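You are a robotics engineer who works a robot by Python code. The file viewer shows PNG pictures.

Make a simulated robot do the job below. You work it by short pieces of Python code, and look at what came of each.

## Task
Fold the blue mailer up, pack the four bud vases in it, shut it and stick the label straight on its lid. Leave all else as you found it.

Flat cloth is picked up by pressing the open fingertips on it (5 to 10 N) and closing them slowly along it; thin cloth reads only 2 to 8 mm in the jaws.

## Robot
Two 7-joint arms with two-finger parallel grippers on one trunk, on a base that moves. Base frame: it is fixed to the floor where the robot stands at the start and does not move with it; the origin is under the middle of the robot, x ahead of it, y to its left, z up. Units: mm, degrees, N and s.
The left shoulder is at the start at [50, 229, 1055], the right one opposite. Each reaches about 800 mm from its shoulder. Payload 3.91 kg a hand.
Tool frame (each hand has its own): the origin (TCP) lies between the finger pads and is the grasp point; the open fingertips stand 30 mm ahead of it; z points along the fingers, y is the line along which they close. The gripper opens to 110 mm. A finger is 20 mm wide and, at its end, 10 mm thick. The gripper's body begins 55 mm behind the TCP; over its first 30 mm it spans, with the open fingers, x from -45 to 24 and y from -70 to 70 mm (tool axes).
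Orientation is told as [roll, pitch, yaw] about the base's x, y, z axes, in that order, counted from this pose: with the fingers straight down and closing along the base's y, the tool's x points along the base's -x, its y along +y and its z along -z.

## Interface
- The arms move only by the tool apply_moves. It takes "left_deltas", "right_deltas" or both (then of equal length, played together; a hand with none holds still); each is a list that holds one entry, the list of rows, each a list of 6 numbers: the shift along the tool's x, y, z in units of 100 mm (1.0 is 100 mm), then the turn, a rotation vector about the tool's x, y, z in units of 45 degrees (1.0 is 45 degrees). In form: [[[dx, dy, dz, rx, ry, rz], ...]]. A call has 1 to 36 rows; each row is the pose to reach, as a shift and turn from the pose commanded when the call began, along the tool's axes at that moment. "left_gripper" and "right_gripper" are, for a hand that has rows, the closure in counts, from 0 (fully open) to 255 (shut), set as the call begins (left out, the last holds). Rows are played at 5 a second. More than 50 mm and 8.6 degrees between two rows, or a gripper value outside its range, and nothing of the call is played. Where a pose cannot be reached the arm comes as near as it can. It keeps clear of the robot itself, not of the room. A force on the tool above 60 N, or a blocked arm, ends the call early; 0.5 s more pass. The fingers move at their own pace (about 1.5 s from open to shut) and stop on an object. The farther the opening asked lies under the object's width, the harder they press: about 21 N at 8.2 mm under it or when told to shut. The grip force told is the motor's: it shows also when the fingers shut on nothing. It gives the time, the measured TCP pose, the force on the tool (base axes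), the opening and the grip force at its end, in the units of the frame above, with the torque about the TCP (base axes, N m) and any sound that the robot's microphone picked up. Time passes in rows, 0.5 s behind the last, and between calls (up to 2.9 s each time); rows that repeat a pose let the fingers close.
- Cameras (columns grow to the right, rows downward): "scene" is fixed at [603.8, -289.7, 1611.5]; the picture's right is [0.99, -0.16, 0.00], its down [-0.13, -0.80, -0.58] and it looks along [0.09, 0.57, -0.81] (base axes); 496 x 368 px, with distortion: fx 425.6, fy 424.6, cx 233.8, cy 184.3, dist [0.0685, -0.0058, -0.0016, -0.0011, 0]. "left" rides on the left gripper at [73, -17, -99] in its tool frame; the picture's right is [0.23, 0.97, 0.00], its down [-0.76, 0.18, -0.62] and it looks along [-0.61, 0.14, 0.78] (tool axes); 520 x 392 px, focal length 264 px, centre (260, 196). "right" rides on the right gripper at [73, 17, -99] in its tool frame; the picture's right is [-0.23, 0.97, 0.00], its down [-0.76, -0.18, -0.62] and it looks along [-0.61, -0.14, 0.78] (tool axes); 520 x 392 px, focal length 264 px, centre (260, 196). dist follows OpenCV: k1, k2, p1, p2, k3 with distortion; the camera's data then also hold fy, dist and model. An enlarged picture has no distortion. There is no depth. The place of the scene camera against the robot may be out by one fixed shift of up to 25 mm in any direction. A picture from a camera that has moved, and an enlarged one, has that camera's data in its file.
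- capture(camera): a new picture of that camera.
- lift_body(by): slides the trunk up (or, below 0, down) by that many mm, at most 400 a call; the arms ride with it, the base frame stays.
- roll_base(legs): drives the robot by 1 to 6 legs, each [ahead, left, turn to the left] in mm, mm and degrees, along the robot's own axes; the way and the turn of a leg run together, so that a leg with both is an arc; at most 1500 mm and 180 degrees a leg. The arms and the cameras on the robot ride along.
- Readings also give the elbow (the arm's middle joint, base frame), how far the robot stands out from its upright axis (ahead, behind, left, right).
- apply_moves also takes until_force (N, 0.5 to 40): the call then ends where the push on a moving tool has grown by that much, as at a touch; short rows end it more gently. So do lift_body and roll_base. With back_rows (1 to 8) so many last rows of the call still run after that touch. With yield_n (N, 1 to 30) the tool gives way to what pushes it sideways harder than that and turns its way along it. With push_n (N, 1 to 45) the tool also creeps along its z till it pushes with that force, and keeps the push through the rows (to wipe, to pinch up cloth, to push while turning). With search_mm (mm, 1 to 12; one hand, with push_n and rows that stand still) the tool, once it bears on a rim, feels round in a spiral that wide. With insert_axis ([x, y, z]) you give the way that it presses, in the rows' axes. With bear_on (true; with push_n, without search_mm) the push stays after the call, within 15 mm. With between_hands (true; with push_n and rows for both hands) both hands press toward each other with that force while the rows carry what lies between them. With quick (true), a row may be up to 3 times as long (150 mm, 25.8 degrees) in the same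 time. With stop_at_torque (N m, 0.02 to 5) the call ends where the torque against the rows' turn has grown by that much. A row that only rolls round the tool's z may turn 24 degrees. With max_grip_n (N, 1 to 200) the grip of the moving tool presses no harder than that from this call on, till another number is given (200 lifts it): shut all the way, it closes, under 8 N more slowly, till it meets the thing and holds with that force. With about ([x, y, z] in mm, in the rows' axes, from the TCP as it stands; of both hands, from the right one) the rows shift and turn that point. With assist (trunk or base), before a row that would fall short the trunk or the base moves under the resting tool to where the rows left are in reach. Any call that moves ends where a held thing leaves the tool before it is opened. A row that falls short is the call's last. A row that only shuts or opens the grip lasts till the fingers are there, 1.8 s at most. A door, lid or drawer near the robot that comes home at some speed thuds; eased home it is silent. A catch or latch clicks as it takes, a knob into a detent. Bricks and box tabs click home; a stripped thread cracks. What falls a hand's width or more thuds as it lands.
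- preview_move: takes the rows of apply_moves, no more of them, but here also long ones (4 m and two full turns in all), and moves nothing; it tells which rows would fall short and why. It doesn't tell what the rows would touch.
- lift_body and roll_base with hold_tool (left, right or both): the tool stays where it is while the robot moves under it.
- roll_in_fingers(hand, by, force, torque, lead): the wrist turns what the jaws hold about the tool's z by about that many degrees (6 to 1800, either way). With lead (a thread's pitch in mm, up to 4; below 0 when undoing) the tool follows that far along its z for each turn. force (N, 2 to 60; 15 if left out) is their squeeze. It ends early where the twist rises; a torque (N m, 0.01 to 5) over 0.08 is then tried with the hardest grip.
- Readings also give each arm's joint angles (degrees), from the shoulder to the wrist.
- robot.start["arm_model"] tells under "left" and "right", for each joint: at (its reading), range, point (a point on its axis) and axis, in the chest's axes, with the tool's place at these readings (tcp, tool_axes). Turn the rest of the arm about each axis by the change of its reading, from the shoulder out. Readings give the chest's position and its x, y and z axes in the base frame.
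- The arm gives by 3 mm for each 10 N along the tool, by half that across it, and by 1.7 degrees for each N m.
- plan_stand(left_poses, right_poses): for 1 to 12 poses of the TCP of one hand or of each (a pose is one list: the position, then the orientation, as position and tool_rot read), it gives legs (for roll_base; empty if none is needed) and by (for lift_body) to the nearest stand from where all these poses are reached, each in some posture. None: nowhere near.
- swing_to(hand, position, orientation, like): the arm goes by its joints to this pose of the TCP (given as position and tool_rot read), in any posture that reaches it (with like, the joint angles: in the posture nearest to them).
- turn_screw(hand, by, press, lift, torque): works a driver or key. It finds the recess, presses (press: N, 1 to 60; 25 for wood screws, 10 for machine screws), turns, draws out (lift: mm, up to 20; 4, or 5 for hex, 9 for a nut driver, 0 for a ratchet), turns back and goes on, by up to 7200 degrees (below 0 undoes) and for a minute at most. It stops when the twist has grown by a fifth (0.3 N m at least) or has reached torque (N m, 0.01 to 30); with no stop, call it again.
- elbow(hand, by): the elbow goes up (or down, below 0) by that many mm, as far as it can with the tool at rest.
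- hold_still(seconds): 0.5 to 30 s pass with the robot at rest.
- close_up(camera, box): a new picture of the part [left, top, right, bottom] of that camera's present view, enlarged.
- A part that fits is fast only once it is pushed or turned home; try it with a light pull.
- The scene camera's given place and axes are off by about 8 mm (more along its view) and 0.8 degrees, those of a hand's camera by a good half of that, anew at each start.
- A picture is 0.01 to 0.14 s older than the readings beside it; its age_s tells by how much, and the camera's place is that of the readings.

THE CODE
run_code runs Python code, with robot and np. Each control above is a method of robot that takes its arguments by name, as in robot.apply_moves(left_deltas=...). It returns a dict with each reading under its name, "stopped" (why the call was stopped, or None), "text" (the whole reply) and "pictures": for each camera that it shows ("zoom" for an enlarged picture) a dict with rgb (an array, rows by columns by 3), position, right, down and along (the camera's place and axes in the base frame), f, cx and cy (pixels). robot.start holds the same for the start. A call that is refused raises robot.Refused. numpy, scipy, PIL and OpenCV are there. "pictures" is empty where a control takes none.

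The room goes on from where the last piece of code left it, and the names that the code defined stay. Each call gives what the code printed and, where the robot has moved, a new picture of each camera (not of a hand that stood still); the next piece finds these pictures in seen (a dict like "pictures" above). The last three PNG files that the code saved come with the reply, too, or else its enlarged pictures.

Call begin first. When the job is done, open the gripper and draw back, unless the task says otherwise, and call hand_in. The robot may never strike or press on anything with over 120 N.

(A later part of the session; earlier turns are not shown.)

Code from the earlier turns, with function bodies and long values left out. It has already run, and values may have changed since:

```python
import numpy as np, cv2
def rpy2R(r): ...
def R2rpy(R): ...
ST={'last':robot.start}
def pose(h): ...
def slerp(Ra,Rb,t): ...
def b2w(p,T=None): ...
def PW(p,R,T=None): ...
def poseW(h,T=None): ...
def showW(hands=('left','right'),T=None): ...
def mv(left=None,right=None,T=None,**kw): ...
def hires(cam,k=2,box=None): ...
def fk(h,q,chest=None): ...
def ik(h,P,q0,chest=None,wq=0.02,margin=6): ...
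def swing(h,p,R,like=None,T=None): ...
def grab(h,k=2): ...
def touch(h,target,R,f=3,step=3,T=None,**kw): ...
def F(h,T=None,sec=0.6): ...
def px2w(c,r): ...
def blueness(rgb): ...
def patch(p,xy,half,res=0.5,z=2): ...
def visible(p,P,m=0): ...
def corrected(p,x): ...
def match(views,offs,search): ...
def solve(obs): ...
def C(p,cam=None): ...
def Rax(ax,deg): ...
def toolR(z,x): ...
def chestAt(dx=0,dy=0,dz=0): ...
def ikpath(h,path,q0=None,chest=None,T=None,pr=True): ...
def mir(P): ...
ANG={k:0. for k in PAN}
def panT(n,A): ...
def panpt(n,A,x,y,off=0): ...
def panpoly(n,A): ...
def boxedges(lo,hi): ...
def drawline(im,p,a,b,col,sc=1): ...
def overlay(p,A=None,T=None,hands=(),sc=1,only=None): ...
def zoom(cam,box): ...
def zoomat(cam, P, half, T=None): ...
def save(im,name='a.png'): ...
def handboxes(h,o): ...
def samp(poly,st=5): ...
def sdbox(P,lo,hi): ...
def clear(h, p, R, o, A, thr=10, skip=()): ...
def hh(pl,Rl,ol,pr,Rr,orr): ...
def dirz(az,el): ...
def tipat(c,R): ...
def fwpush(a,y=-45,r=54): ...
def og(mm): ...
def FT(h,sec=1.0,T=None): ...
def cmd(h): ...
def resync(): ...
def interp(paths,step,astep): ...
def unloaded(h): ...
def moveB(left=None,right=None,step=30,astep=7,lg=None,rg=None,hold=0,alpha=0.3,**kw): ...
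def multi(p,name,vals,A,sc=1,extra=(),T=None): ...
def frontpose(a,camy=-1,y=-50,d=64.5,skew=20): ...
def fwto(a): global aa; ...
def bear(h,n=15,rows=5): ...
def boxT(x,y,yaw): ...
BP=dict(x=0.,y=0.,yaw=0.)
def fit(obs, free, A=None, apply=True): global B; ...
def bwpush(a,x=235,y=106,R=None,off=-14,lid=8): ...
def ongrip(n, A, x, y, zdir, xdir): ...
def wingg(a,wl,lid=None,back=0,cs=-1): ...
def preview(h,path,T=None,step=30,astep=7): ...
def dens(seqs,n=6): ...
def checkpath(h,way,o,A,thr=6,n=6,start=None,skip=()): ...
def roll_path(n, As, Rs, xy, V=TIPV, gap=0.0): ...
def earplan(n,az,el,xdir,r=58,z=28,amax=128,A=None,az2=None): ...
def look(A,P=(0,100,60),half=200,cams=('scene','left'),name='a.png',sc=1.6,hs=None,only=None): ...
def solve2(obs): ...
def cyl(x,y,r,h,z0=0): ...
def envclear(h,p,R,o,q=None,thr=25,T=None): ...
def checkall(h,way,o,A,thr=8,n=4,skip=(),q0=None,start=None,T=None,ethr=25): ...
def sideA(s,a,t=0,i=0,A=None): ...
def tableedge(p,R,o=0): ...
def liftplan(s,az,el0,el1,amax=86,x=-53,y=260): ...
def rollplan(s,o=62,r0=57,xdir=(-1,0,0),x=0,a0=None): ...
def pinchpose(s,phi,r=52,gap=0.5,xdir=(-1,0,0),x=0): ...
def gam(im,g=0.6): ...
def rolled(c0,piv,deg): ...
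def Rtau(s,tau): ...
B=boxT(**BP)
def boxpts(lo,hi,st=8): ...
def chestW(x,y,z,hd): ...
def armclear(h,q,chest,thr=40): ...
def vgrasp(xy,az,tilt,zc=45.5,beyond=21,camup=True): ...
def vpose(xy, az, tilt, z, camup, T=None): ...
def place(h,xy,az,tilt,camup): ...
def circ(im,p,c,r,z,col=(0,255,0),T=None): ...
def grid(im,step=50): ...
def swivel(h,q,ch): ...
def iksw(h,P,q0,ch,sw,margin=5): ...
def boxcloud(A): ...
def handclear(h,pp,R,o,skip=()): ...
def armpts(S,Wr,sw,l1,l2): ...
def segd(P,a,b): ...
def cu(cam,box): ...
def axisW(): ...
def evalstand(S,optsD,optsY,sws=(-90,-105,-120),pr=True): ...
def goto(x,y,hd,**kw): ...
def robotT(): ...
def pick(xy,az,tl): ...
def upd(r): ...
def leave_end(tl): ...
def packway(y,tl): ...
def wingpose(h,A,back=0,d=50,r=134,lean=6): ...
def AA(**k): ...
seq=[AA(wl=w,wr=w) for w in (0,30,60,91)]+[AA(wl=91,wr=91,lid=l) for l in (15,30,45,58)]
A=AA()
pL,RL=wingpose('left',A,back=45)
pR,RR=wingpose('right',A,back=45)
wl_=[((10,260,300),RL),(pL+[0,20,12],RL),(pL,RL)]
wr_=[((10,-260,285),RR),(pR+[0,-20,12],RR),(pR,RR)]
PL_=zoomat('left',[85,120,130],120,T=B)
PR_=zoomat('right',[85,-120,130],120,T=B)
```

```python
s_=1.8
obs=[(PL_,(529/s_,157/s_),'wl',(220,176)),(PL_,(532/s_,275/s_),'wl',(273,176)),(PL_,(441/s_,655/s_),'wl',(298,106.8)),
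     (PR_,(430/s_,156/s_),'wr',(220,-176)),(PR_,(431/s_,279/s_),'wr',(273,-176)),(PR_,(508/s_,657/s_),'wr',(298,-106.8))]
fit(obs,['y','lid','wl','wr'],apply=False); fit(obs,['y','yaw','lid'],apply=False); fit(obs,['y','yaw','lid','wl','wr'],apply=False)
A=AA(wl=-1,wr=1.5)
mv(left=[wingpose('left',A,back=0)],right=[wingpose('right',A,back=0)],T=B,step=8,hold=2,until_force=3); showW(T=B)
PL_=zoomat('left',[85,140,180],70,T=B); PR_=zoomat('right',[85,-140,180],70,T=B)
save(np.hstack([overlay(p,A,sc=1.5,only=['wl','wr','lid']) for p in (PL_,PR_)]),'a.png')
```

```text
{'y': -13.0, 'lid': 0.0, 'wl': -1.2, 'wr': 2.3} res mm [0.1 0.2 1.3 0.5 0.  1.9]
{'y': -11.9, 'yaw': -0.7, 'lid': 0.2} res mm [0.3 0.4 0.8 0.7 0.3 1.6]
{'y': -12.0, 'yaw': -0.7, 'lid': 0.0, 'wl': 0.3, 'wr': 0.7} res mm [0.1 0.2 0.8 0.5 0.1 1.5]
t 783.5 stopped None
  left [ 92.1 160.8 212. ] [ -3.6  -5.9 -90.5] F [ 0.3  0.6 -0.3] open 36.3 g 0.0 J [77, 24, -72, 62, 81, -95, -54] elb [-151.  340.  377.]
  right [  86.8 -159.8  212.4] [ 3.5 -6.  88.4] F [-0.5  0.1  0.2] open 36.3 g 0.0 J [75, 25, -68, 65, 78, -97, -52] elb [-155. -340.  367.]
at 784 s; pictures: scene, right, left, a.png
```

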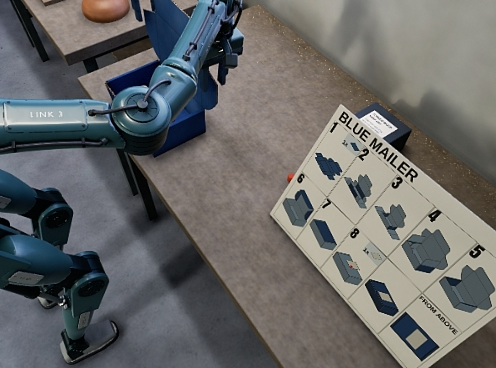

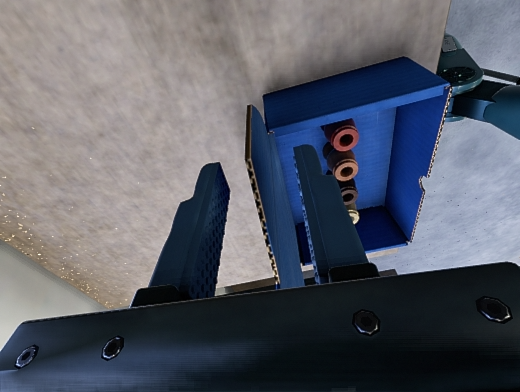

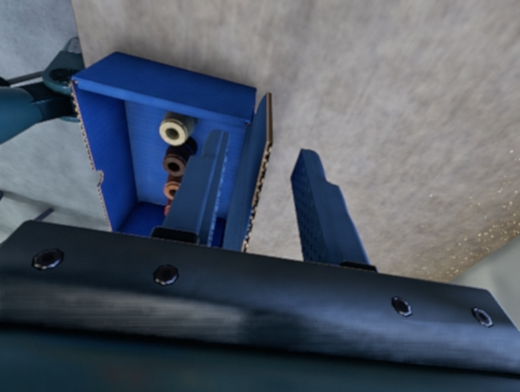

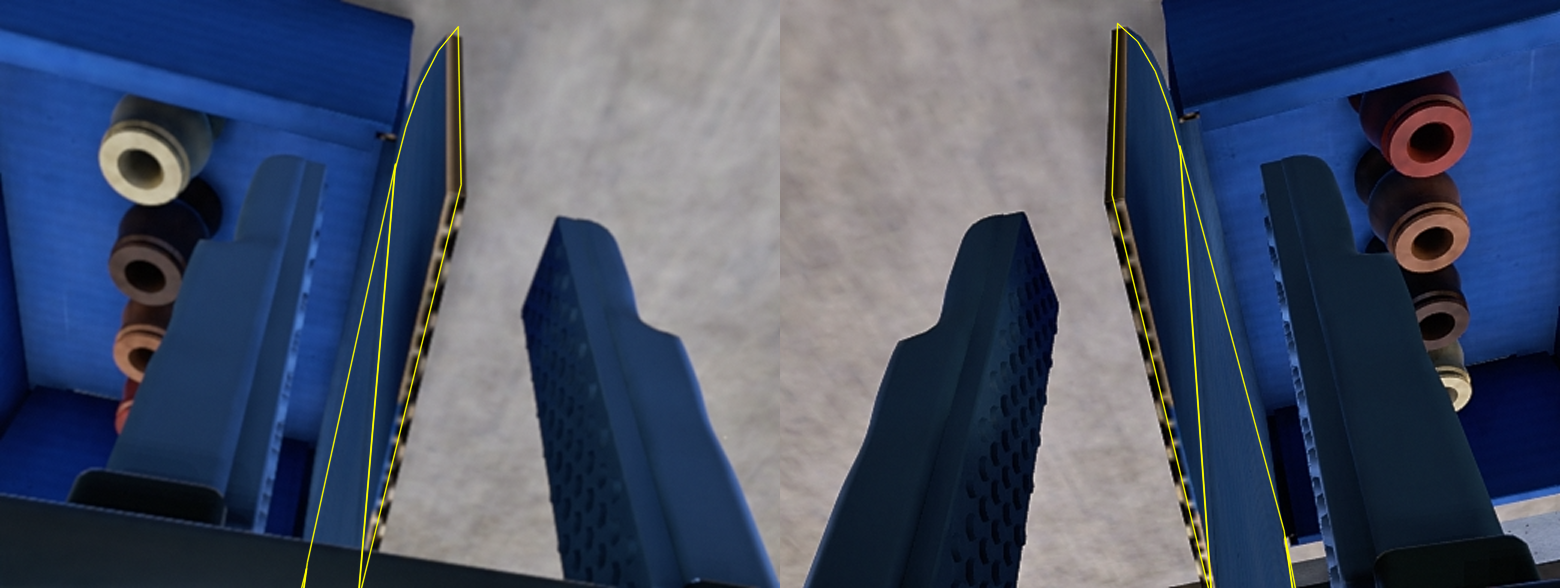

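```python
F0={h:FT(h,0.8) for h in ('left','right')}; print(F0)
A=AA(wl=-0.5,wr=1)
mv(left=[wingpose('left',A)],right=[wingpose('right',A)],T=B,hold=8,lg=255,rg=255,max_grip_n=8); showW(T=B)
def both_ft(sec=0.6):
    r=upd(robot.hold_still(seconds=sec)); o={}
    for h in ('left','right'):
        o[h]=((np.array(r.get(h+'_mean force',r[h+'_force']))@B[:3,:3]).round(1),(np.array(r[h+'_ft_torque'])@B[:3,:3]).round(2))
    return o
print(both_ft())
OFF={'left':np.zeros(3),'right':np.zeros(3)}
def wingmove(As,**kw):
    l=[(wingpose('left',a)[0]+OFF['left'],wingpose('left',a)[1]) for a in As]; r_=[(wingpose('right',a)[0]+OFF['right'],wingpose('right',a)[1]) for a in As]
    r=mv(left=l,right=r_,T=B,step=8,astep=3.2,hold=1,**kw); print(round(As[-1]['wl']),round(As[-1]['lid']),both_ft(),r['stopped'],r['left_opening'],r['right_opening']); return r
for w0 in (0,15):
    wingmove([AA(wl=w,wr=w) for w in np.arange(w0+3,w0+15.1,3)])
```

```text
{'left': (array([0.14, 0.08, 0.11]), array([ 0.004,  0.009, -0.02 ])), 'right': (array([-0.15, -0.13,  0.06]), array([-0.004, -0.031,  0.   ]))}
t 787.5 stopped None
  left [ 90.1 159.2 212.4] [ -3.5  -5.9 -89.9] F [-0.6 -0.6  0.7] open 2.2 g 8.3 J [77, 24, -72, 63, 81, -95, -53] elb [-148.  342.  376.]
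  right [  87.7 -160.2  214.1] [ 3.4 -6.1 88.6] F [-0.8 -0.5 -0.7] open 2.5 g 8.7 J [75, 25, -68, 64, 78, -97, -52] elb [-155. -340.  367.]
{'left': (array([-0.3, -0. ,  0.3]), array([ 0.03, -0.01,  0.  ])), 'right': (array([ 0.2, -0.4,  0.5]), array([-0.02, -0.04, -0.05]))}
15 0 {'left': (array([0.2, 0.1, 0.2]), array([0.07, 0.01, 0.  ])), 'right': (array([-0.3,  0.3,  2.8]), array([-0.01, -0.05,  0.13]))} None 2.5 2.4
30 0 {'left': (array([ 0.6,  1.3, -0.4]), array([ 0.09, -0.01, -0.02])), 'right': (array([-0.4, -0.8,  0.3]), array([-0.05,  0.01,  0.1 ]))} None 2.5 2.4
at 793 s; pictures: scene, right, left
```

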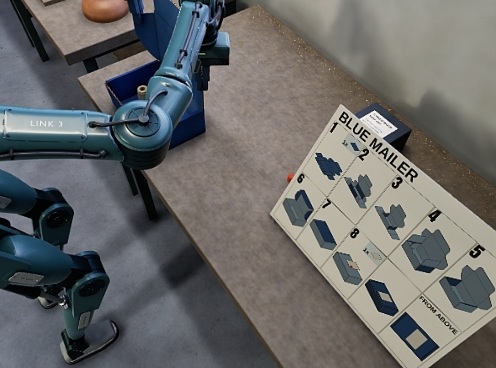

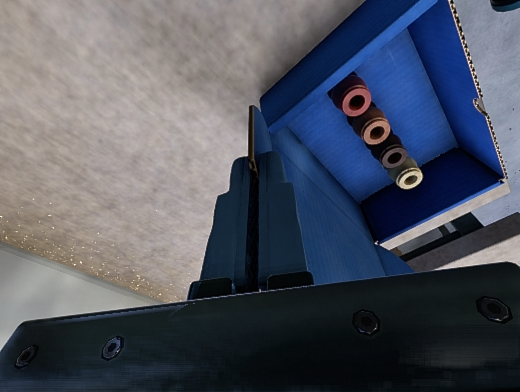

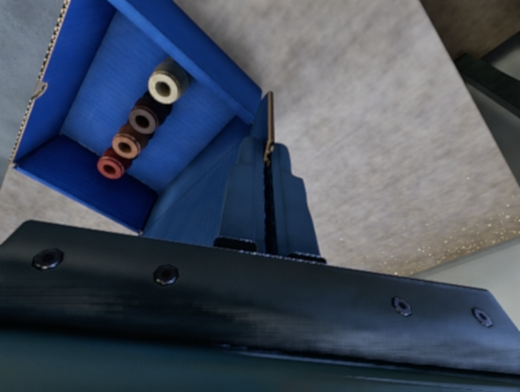

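```python
for w0 in (30,45,60,75):
    r=wingmove([AA(wl=w,wr=w) for w in np.arange(w0+3,w0+15.1,3)])
    if max(np.linalg.norm(r['left_force']),np.linalg.norm(r['right_force']))>7: break
showW(T=B)
A=AA(wl=w0+15,wr=w0+15)
PL_=zoomat('left',[60,107,120],70,T=B); PR_=zoomat('right',[60,-107,120],70,T=B)
save(np.hstack([overlay(p,A,sc=1.5,only=['wl','wr','lid','tl','tr']) for p in (PL_,PR_)]),'a.png')
```

```text
45 0 {'left': (array([ 0. ,  1.4, -1.2]), array([ 0.08,  0.02, -0.03])), 'right': (array([-0.5, -1.9,  0.4]), array([ 0.07, -0.06,  0.06]))} None 2.5 2.4
60 0 {'left': (array([ 0.5,  1.6, -0.3]), array([ 0.03, -0.03,  0.  ])), 'right': (array([-0.6, -0.9,  0.8]), array([-0.08,  0.1 ,  0.07]))} None 2.5 2.4
75 0 {'left': (array([0.3, 2.4, 0. ]), array([ 0.1 , -0.  ,  0.03])), 'right': (array([-0.5, -1.6,  2.8]), array([-0.  , -0.03, -0.03]))} None 2.5 2.4
  !! heard: click, click
90 0 {'left': (array([-0. ,  0.7, -0.2]), array([ 0.04,  0.06, -0.06])), 'right': (array([-0.4, -1.1,  0. ]), array([-0.05, -0.01,  0.01]))} None 2.5 2.4
t 801.3 stopped None
  left [ 36.2 107.2 215.9] [-0.1 -2.7 -0. ] F [1.  0.7 0. ] open 2.5 g 9.0 J [73, 24, -70, 84, 71, -99, 55] elb [-158.  340.  356.]
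  right [  36.5 -108.1  218.1] [ 0.  -2.6  0.2] F [-0.  -1.   1.1] open 2.4 g 8.9 J [70, 24, -66, 84, 68, -102, 54] elb [-159. -336.  342.]
at 801 s; pictures: scene, right, left, a.png
```

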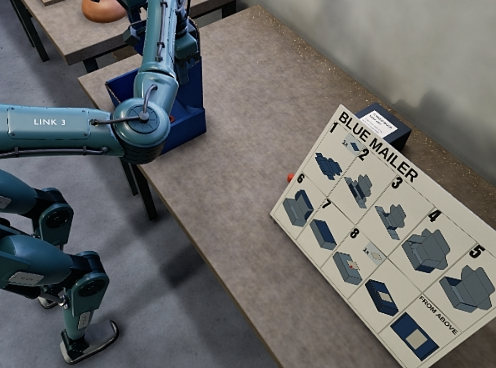

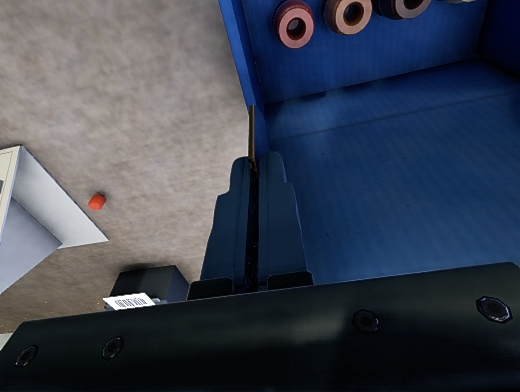

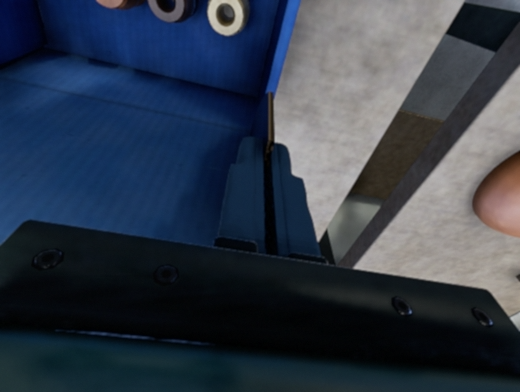

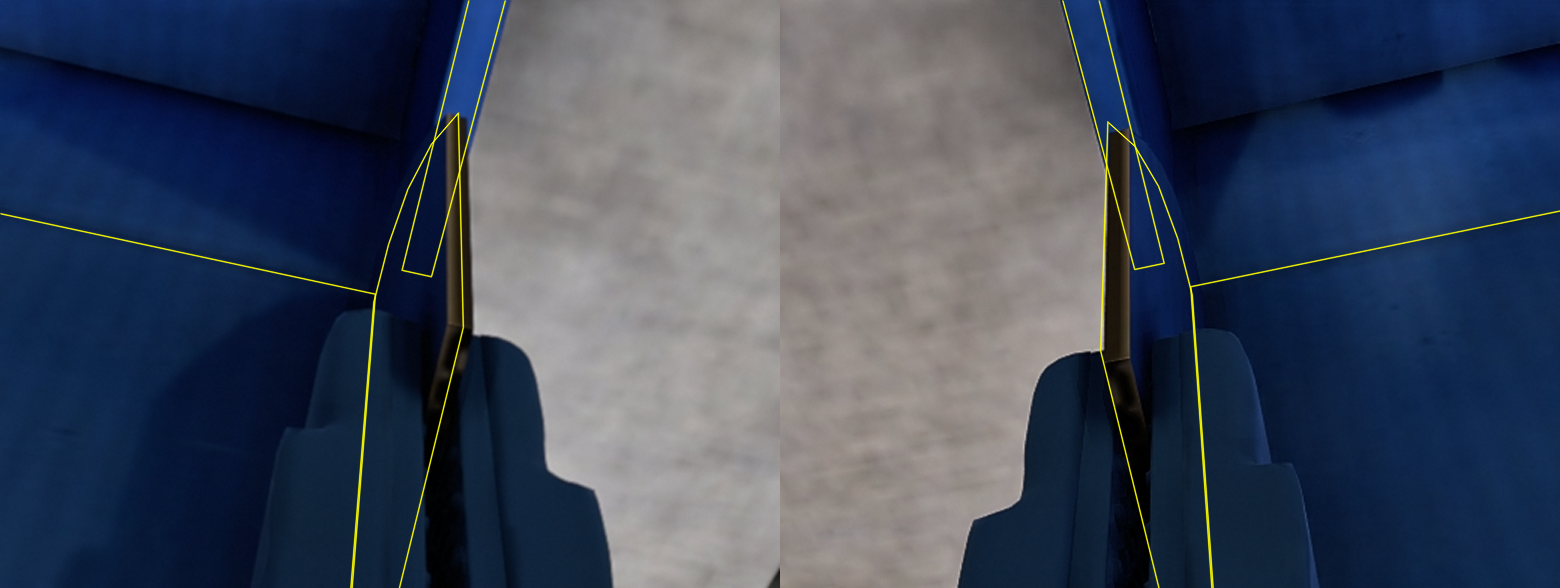

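```python
A=AA(wl=90,wr=90)
print(both_ft(2.0))
mv(right=[(wingpose('right',A)[0],wingpose('right',A)[1])],T=B,rg=og(22),hold=6); print(both_ft(1.5))
PR_=zoomat('right',[60,-107,120],70,T=B); PS_=zoomat('scene',[10,-60,70],130,T=B)
save(np.hstack([overlay(p,A,sc=1.5,only=['wl','wr','lid','tl','tr','fw','sr'])[:540] for p in (PS_,PR_)]),'a.png')
```

```text
{'left': (array([ 0.4,  0.4, -0.2]), array([ 0.04,  0.04, -0.04])), 'right': (array([-0.6, -0.6,  0.1]), array([-0.01,  0.02,  0.06]))}
{'left': (array([-0.6,  0.5, -0.4]), array([ 0.01, -0.02, -0.03])), 'right': (array([ 0.3, -0.5,  0.2]), array([-0.02,  0.02,  0.02]))}
at 807 s; pictures: scene, right, a.png
```

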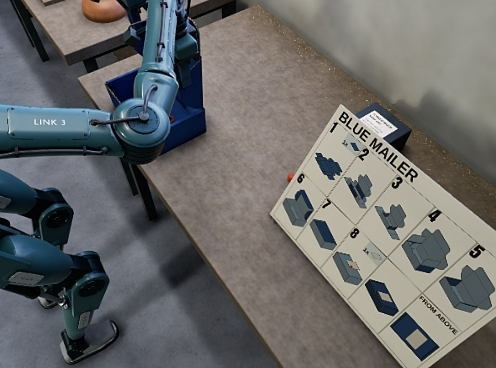

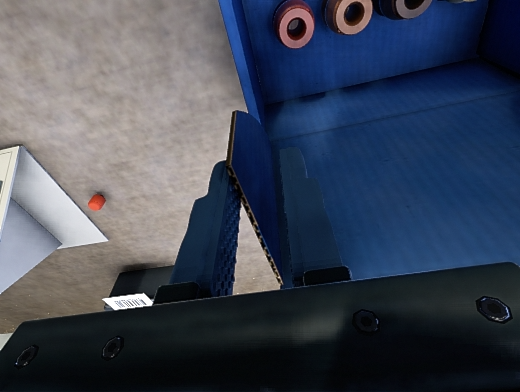

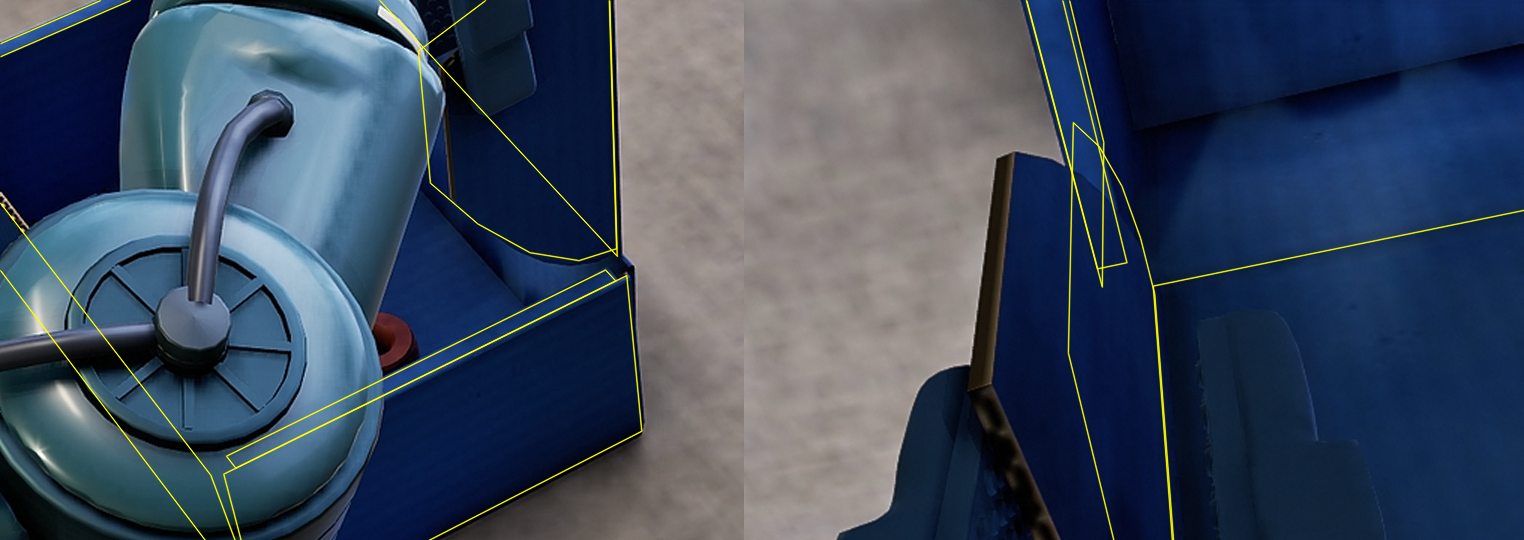

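```python
mv(right=[wingpose('right',A)],T=B,rg=255,hold=7,max_grip_n=8); print(both_ft())
wingmove([AA(wl=91,wr=91,lid=l) for l in (1,2,3)])
for l0 in (3,12,21):
    r=wingmove([AA(wl=91,wr=91,lid=l) for l in np.arange(l0+1.5,l0+9.1,1.5)])
    if max(np.linalg.norm(r['left_force']),np.linalg.norm(r['right_force']))>6: break
showW(T=B)
A=AA(wl=91,wr=91,lid=l0+9)
PL_=zoomat('left',[40,107,100],70,T=B); PR_=zoomat('right',[40,-107,100],70,T=B)
save(np.hstack([overlay(p,A,sc=1.5,only=['wl','wr','lid','tl','tr']) for p in (PL_,PR_)]),'a.png')
PS_=zoomat('scene',[10,-60,70],130,T=B); save(overlay(PS_,A,sc=1.5,only=['wl','wr','lid','tl','tr','fw','sr']),'b.png')
```

```text
{'left': (array([ 0.5,  0.4, -0.5]), array([-0.  ,  0.02,  0.  ])), 'right': (array([ 0.,  0., -0.]), array([ 0.01, -0.02,  0.13]))}
91 3 {'left': (array([0.2, 0. , 0. ]), array([-0.02,  0.15, -0.03])), 'right': (array([-0.7,  0.5,  0.5]), array([-0.02, -0.06,  0.05]))} None 2.5 2.4
  !! heard: click, click
91 12 {'left': (array([0.2, 0.6, 0. ]), array([ 0.02,  0.02, -0.02])), 'right': (array([ 0.2, -0.8, -0. ]), array([0.02, 0.04, 0.03]))} None 2.5 2.4
91 21 {'left': (array([0.4, 1.2, 2.5]), array([ 0.05, -0.03,  0.01])), 'right': (array([ 0.1, -0.4, -0. ]), array([ 0.01, -0.04, -0.02]))} None 2.5 2.4
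91 30 {'left': (array([-0.3,  0.5,  2.3]), array([ 0.07, -0.15,  0.02])), 'right': (array([ 0.4, -1.3,  1.9]), array([ 0.04, -0.17, -0.01]))} None 2.5 2.4
t 817.4 stopped None
  left [-25.5 107.3 176. ] [ -0.4 -32.7   1. ] F [0.3 1.1 1.9] open 2.5 g 9.2 J [64, 36, -80, 119, 36, -88, 80] elb [-198.  397.  318.]
  right [ -27.8 -105.4  174.3] [  0.4 -32.8  -1.2] F [ 1.6 -2.1  1.5] open 2.4 g 10.1 J [59, 36, -75, 119, 34, -91, 77] elb [-208. -393.  302.]
at 817 s; pictures: scene, right, left, a.png, b.png
```

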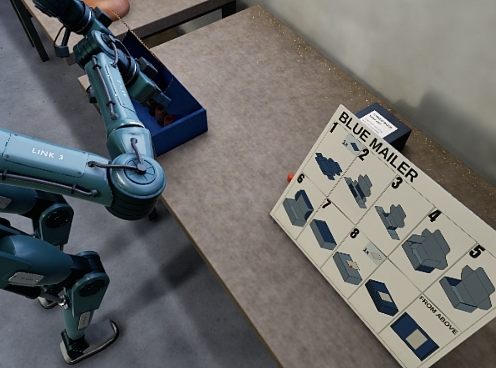

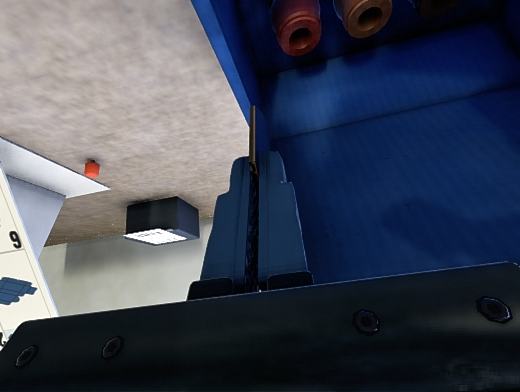

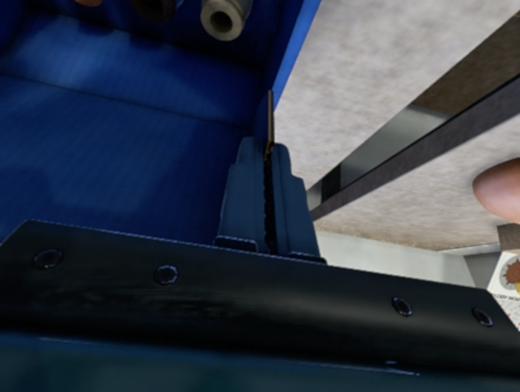

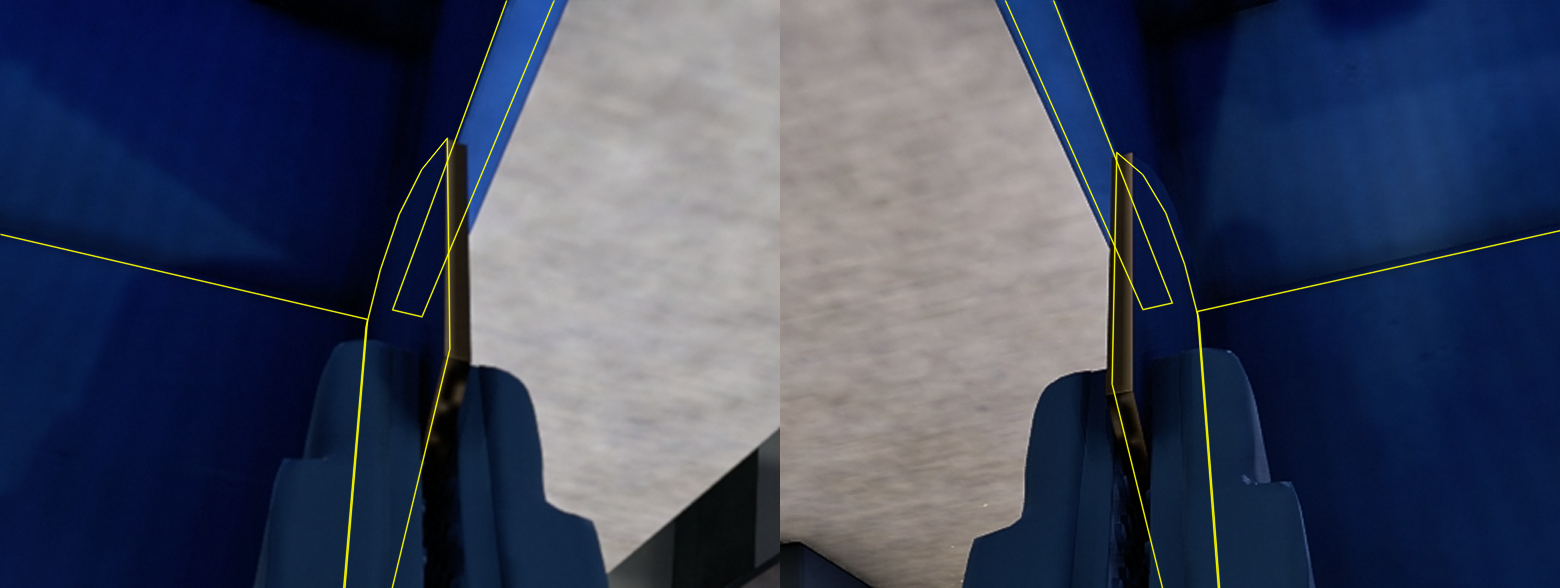

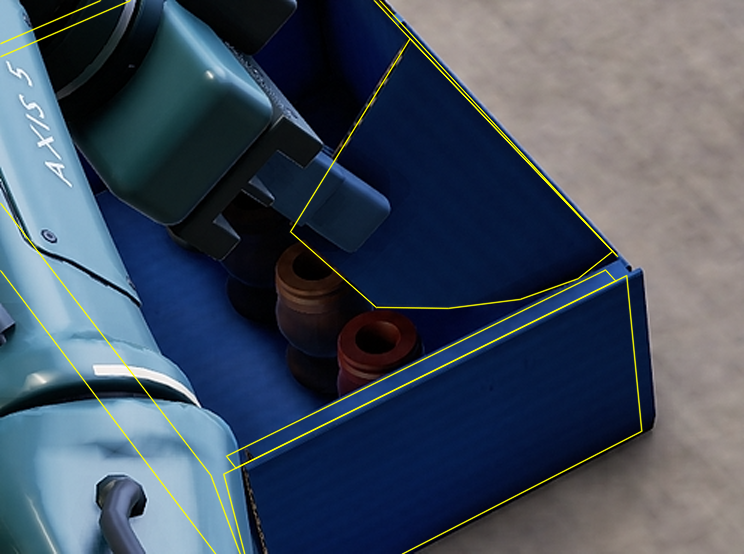

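```python
for l0 in (30,39,48):
    r=wingmove([AA(wl=91,wr=91,lid=l) for l in np.arange(l0+1.5,l0+9.1,1.5)])
    if max(np.linalg.norm(r['left_force']),np.linalg.norm(r['right_force']))>6: break
showW(T=B)
A=AA(wl=91,wr=91,lid=l0+9)
PL_=zoomat('left',[-10,107,90],60,T=B); PR_=zoomat('right',[-10,-107,90],60,T=B)
save(np.hstack([overlay(p,A,sc=1.5,only=['wl','wr','lid','tl','tr']) for p in (PL_,PR_)]),'a.png')
PS_=zoomat('scene',[10,-60,70],130,T=B); save(overlay(PS_,A,sc=1.5,only=['wl','wr','lid','tl','tr','fw','sr']),'b.png')
```

```text
91 39 {'left': (array([1.6, 0.8, 3.6]), array([ 0.03, -0.12,  0.01])), 'right': (array([-0.3, -1.1,  0. ]), array([ 0.04, -0.16,  0.02]))} None 2.5 2.4
91 48 {'left': (array([2. , 1.3, 3. ]), array([ 0.09, -0.13,  0.04])), 'right': (array([ 0.1, -1.6,  0.2]), array([ 0.05, -0.11,  0.01]))} None 2.5 2.4
91 57 {'left': (array([0.3, 1. , 4.9]), array([ 0.01, -0.18,  0.06])), 'right': (array([-0.3, -1.3,  0.2]), array([ 0.01, -0.17,  0.  ]))} None 2.5 2.4
t 824.1 stopped None
  left [-58.3 105.8 116. ] [ -1.6 -60.    2.2] F [-1.2  1.2  5.6] open 2.5 g 9.0 J [50, 37, -97, 122, -14, -86, 98] elb [-239.  400.  264.]
  right [ -58.9 -106.6  114.9] [  1.5 -59.8  -1.8] F [-0.3 -0.7  0.1] open 2.4 g 9.0 J [46, 38, -92, 122, -15, -85, 94] elb [-250. -402.  254.]
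at 824 s; pictures: scene, right, left, a.png, b.png
```

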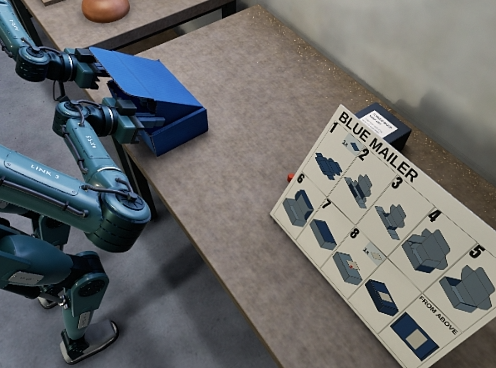

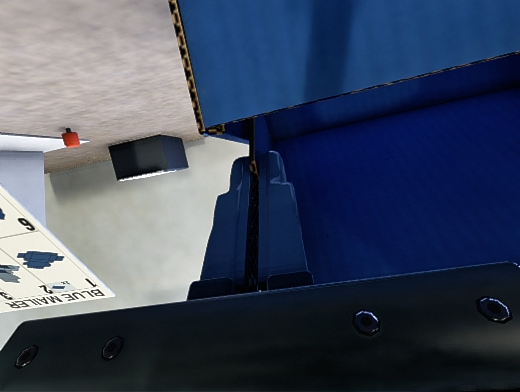

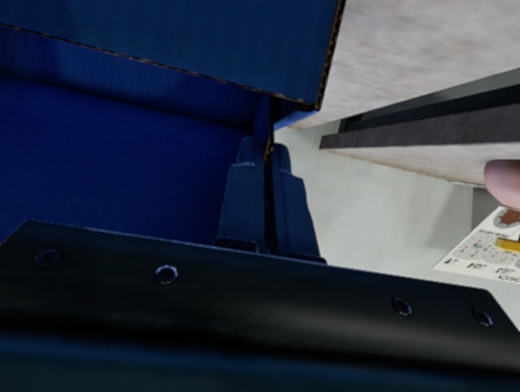

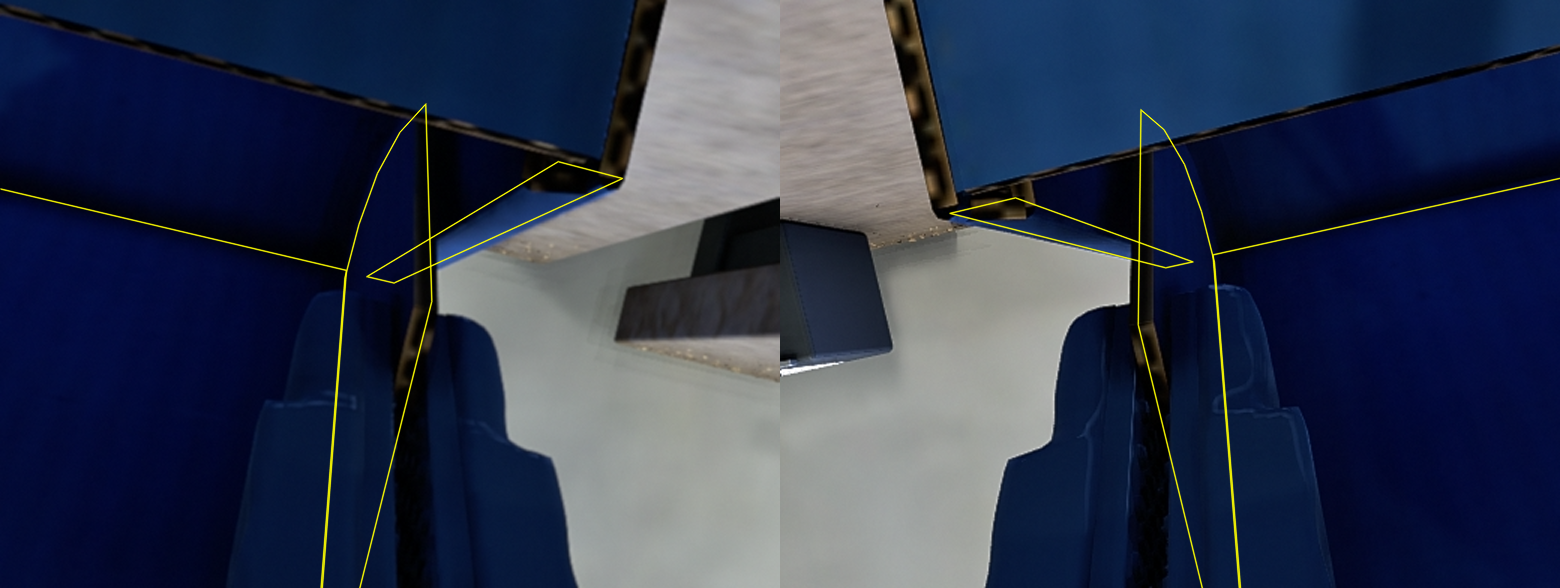

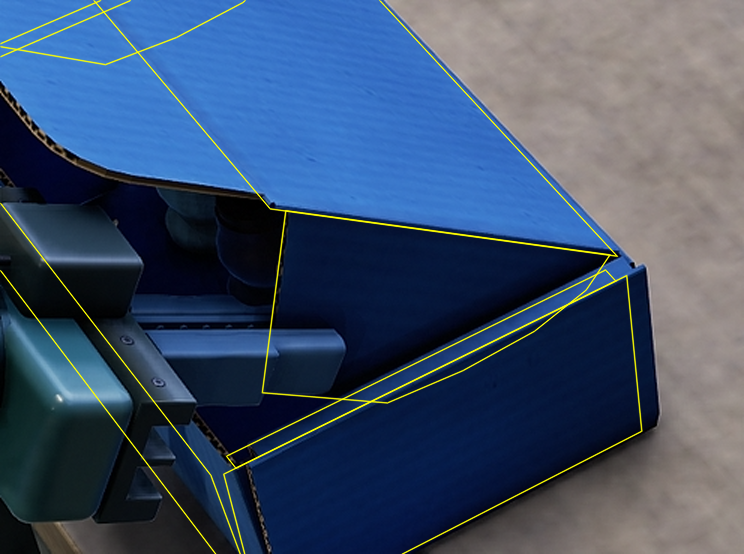

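```python
s_=1.5
BP0=dict(BP); ANG0=dict(ANG)
ANG.update(wl=90,wr=90,lid=53.6,bw=90)
obs=[(PS_,(646/s_,266/s_),'sr',(78.5,-196.7)),(PS_,(658/s_,423/s_),'sr',(78.5,-117.8)),(PS_,(249/s_,462/s_),'sr',(-78.5,-196.7)),(PS_,(620/s_,256/s_),'lid',(154.7,-107)),(PS_,(273/s_,206/s_),'lid',(304.2,-107)),
     (PL_,(618/s_,183/s_),'sl',(-78.5,196.7)),(PR_,(163/s_,215/s_),'sr',(-78.5,-196.7))]
fit(obs,['x','y','bw','lid'])
A=AA(); print({k:round(float(A[k]),1) for k in ('fw','bw','lid')},BP)
def flappose(A,side=1,df=40,over=19,back=0):
    return ongrip('tuck',A,304.2+df,-101.5+over-30-back,[0,1,0],[side,0,0])
ch=chestAt()
for side in (1,-1):
    q=ST['last']['right_joint angles']; print('side',side)
    pp,R=poseW('right',B)
    pre=flappose(A,side,back=60)
    path=[(pp-40*R[:,2],R),(pp-40*R[:,2]+[0,-70,0],R)]+[((pp-40*R[:,2]+[0,-70,0])*(1-t)+pre[0]*t,slerp(R,pre[1],t)) for t in (.25,.5,.75,1)]+[flappose(AA(tuck=t),side) for t in (0,30,60,85)]
    for (p_,R_),t in zip(path,[0]*7+[30,60,85]):
        q,e=ik('right',PW(p_,R_,B),q,ch); print('  ',p_.round(0),q.round(0).astype(int),round(e,1),b2w(fk('right',q,ch)[2][3]).round(0),clear('right',p_,R_,12,AA(tuck=t),12,skip=()))
```

```text
{'x': 24.7, 'y': -13.0, 'bw': 91.7, 'lid': 51.6} res mm [0.2 0.7 1.6 0.3 0.2 1.3 1.4]
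{'fw': 86.2, 'bw': 91.7, 'lid': 51.6} {'x': np.float64(24.683247153585363), 'y': np.float64(-13.030555035277349), 'yaw': np.float64(-0.07042661409975878)}
side 1
   [-101. -106.  135.] [ 45  39 -94 129 -17 -92  93] 0.0 [-241. -418.  253.] {}
   [-101. -176.  135.] [ 45  54 -94 134 -18 -81  97] 0.0 [-280. -480.  294.] {}
   [ -95. -175.  149.] [ 53  67 -88 135  15 -49 100] 0.0 [-308. -519.  352.] {}
   [ -89. -174.  164.] [ 56  73 -83 123  78 -25  62] 0.0 [-327. -531.  374.] {}
   [ -84. -173.  178.] [ 34  67 -57 107 135 -43  22] 0.0 [-332. -518.  327.] {}
   [ -78. -172.  192.] [ 29  56 -52  90 157 -64  20] 0.0 [-317. -490.  280.] {}
   [ -78. -112.  192.] [ 31  51 -55  94 154 -55  23] 0.0 [-301. -471.  263.] {'tip+:tuck': 4.8, 'tip-:tuck': 4.8, 'fin+:tuck': 4.9, 'fin-:tuck': 4.9}
   [ -85. -112.  173.] [ 25  48 -48  93 148 -58  -6] 0.0 [-315. -461.  243.] {'tip+:tuck': 4.8, 'tip-:tuck': 4.8, 'fin+:tuck': 4.9, 'fin-:tuck': 4.9}
   [ -82. -112.  153.] [ 21  43 -43  89 143 -62 -35] 0.0 [-321. -444.  221.] {'tip+:tuck': 4.8, 'tip-:tuck': 4.8, 'fin+:tuck': 4.9, 'fin-:tuck': 4.9}
   [ -72. -112.  139.] [ 20  39 -39  84 138 -66 -60] 0.0 [-319. -426.  206.] {'tip+:tuck': 4.8, 'tip-:tuck': 4.8, 'fin+:tuck': 4.9, 'fin-:tuck': 4.9, 'tip-:wr': 4.7, 'fin-:wr': -1.6}
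side -1
   [-101. -106.  135.] [ 45  39 -94 129 -17 -92  93] 0.0 [-241. -418.  253.] {}
   [-101. -176.  135.] [ 45  54 -94 134 -18 -81  97] 0.0 [-280. -480.  294.] {}
   [ -95. -175.  149.] [  46   65 -100  130  -47  -54  100] 0.0 [-315. -513.  329.] {}
   [ -89. -174.  164.] [  55   70 -107  119  -92  -37  128] 0.0 [-321. -525.  358.] {}
   [ -84. -173.  178.] [  74   65 -124  105 -134  -47  158] 0.0 [-283. -515.  384.] {}
   [ -78. -172.  192.] [  84   56 -130   90 -157  -64  166] 0.0 [-235. -489.  403.] {}
   [ -78. -112.  192.] [  82   51 -127   94 -153  -56  163] 0.0 [-213. -470.  395.] {'tip+:tuck': 4.8, 'tip-:tuck': 4.8, 'fin+:tuck': 4.9, 'fin-:tuck': 4.9}
   [ -85. -112.  173.] [  75   52 -120   93 -158  -55  134] 0.0 [-223. -473.  372.] {'tip+:tuck': 4.8, 'tip-:tuck': 4.8, 'fin+:tuck': 4.9, 'fin-:tuck': 4.9}
   [ -82. -112.  153.] [  72   50 -119   89 -158  -57  103] 0.0 [-219. -465.  358.] {'tip+:tuck': 4.8, 'tip-:tuck': 4.8, 'fin+:tuck': 4.9, 'fin-:tuck': 4.9}
   [ -72. -112.  139.] [  70   47 -118   84 -158  -59   78] 0.0 [-212. -455.  348.] {'tip+:tuck': 4.8, 'tip-:tuck': 4.8, 'fin+:tuck': 4.9, 'fin-:tuck': 4.9, 'tip+:wr': 4.7, 'fin+:wr': -1.6}
at 824 s; pictures: none, as the robot has not moved
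```

```python
pp,R=b2w(cmd('right')[0],B),B[:3,:3].T@cmd('right')[1]
mv(right=[(pp,R)],T=B,rg=og(14),hold=5); print(both_ft())
mv(right=[(pp-42*R[:,2]+[0,-1,0],R)],T=B,step=8,hold=1); print(both_ft())
def flappose(A,df=40,over=19,back=0,diag=15):
    zd=np.array([-np.sin(np.radians(diag)),np.cos(np.radians(diag)),0]); c=np.array([304.2+df,-101.5+over,0])-(30+back)*zd
    return ongrip('tuck',A,c[0],c[1],zd,[-1,0,0])
A=AA()
for sgn in (1,-1):
    print(R2rpy(ongrip('tuck',A,340,-110,[0,1,0],[sgn,0,0])[1]).round(0), ongrip('tuck',A,340,-110,[0,1,0],[sgn,0,0])[1][:,0].round(2))
PS_=zoomat('scene',[0,-60,90],150,T=B); save(overlay(PS_,A,sc=1.8,only=['wl','wr','lid','tuck','tr','fw','sr']),'b.png')
```

```text
{'left': (array([0.4, 0.2, 3. ]), array([ 0.06, -0.2 ,  0.01])), 'right': (array([-0.1, -0.1, -0.3]), array([ 0.01,  0.05, -0.03]))}
{'left': (array([ 0.1, -0.4,  2.7]), array([ 0.12, -0.21,  0.02])), 'right': (array([ 0. ,  0.1, -0.1]), array([ 0.01,  0.  , -0.02]))}
[90. 37.  0.] [-0.8  0.   0.6]
[ -90.  -37. -180.] [ 0.8  0.  -0.6]
at 829 s; pictures: scene, right, b.png
```

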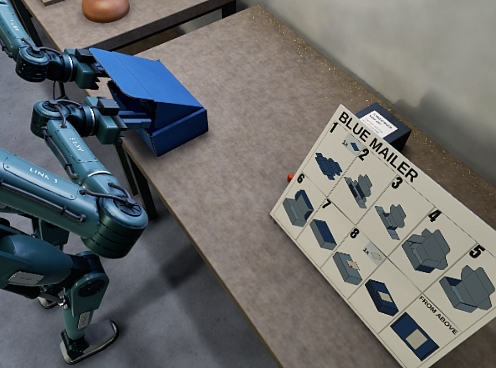

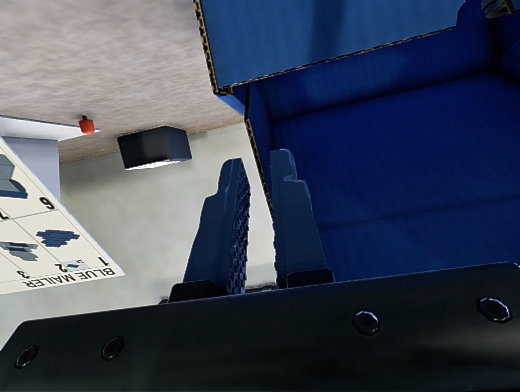

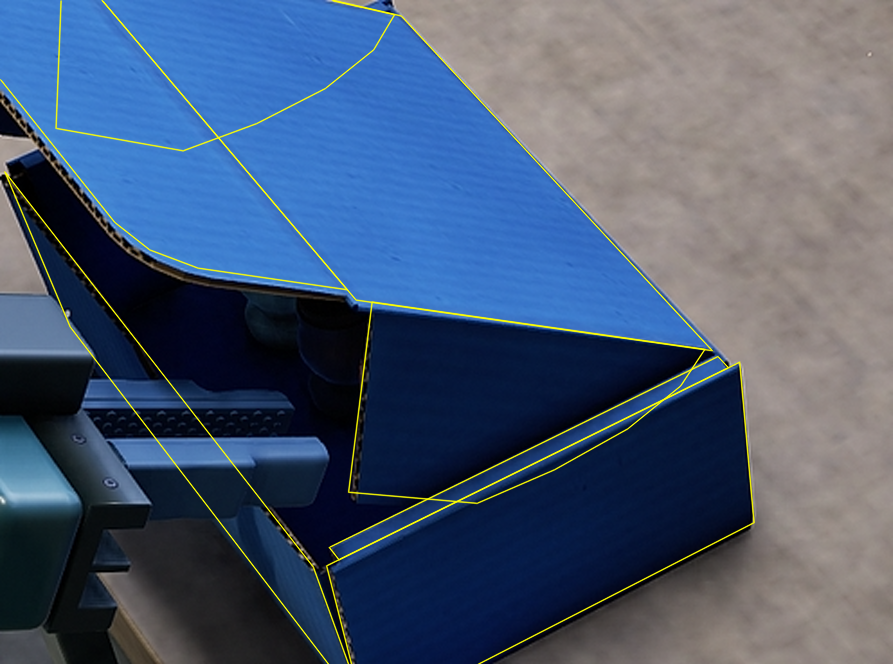

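```python
def flappose(A,df=40,over=19,back=0,diag=12):
    zd=np.array([-np.sin(np.radians(diag)),np.cos(np.radians(diag)),0]); c=np.array([304.2+df,-101.5+over,0])-(30+back)*zd
    return ongrip('tuck',A,c[0],c[1],zd,[1,0,0])
pp,R=poseW('right',B); pre=flappose(A,back=50)
Rmid=rpy2R([35,-25,25]); 
p_out=pp+[5,-85,5]
path=[(pp+[0,-40,0],R),(p_out,R),(p_out+[10,-5,30],toolR([0.45,0.45,-0.75],[-1,0,0])),pre]
q=ST['last']['right_joint angles']; cur=(pp,R)
for w_ in path+[flappose(A)]+[flappose(AA(tuck=t)) for t in (40,80)]:
    for t in (0.33,0.67,1):
        p_,R_=cur[0]+(w_[0]-cur[0])*t,slerp(cur[1],w_[1],t); q,e=ik('right',PW(p_,R_,B),q,chestAt())
        print('  ',p_.round(0),q.round(0).astype(int),round(e,1),clear('right',p_,R_,24,A,10) if any(w_ is k for k in path) else '')
    cur=w_
preview('right',path,T=B)
```

```text
[-101. -120.  137.] [ 44  42 -93 131 -18 -90  93] 0.0 {}
   [-101. -134.  137.] [ 44  45 -93 132 -18 -88  94] 0.0 {}
   [-101. -147.  137.] [ 44  48 -93 133 -18 -86  94] 0.0 {}
   [ -99. -162.  138.] [ 45  51 -93 134 -18 -84  95] 0.0 {}
   [ -97. -177.  140.] [ 45  54 -93 134 -17 -81  96] 0.0 {}
   [ -96. -192.  142.] [ 45  58 -93 135 -17 -78  96] 0.0 {}
   [ -93. -194.  152.] [ 51  65 -89 137   3 -64  96] 0.0 {}
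   [ -89. -195.  162.] [ 57  70 -86 134  27 -49  89] 0.0 {}
   [ -86. -197.  172.] [ 62  73 -85 129  57 -39  72] 0.0 {}
   [ -88. -185.  182.] [ 56  74 -78 121  99 -31  49] 0.0 {}
   [ -89. -173.  192.] [ 42  71 -65 112 136 -36  28] 0.0 {}
   [ -91. -161.  202.] [ 29  66 -55 106 158 -44  21] 0.0 {}
   [ -88. -145.  200.] [ 30  63 -57 106 156 -41  23] 0.0 
   [ -85. -128.  198.] [ 32  61 -58 106 154 -39  24] 0.0 
   [ -83. -112.  196.] [ 33  59 -60 106 153 -37  25] 0.0 
   [ -86. -112.  186.] [ 26  57 -54 105 152 -38  10] 0.0 
   [ -89. -112.  176.] [ 20  54 -48 103 152 -40  -6] 0.0 
   [ -92. -112.  166.] [ 15  50 -44 101 151 -43 -21] 0.0 
   [ -88. -112.  156.] [ 13  46 -40  97 149 -48 -35] 0.0 
   [ -83. -112.  146.] [ 12  42 -37  92 147 -54 -49] 0.0 
   [ -79. -112.  137.] [ 12  37 -34  86 146 -60 -62] 0.0 
22 every row is in reach
at 829 s; pictures: scene
```

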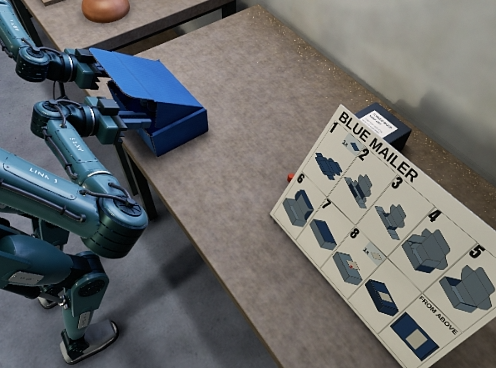

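```python
mv(right=path,T=B,step=20,astep=5,hold=2,rg=og(26)); showW(T=B)
PR_=zoomat('right',[-60,-100,170],80,T=B); PS_=zoomat('scene',[-30,-70,130],150,T=B)
save(np.hstack([overlay(p,A,sc=1.6,only=['wl','wr','lid','tuck','tr','fw','sr'])[:585] for p in (PS_,PR_)]),'a.png')
```

```text
t 835.5 stopped None
  left [-66.9 105.3 115.8] [ -1.3 -59.5   1.9] F [ 0.1 -0.3  1.8] open 2.5 g 9.2 J [50, 37, -96, 122, -13, -86, 97] elb [-246.  404.  263.]
  right [ -89.8 -161.4  202.8] [ 81.4  35.9 -14.6] F [-0.1 -0.4 -0.1] open 25.6 g 0.0 J [32, 66, -59, 105, 160, -44, 20] elb [-360. -506.  321.]
at 836 s; pictures: scene, right, a.png
```

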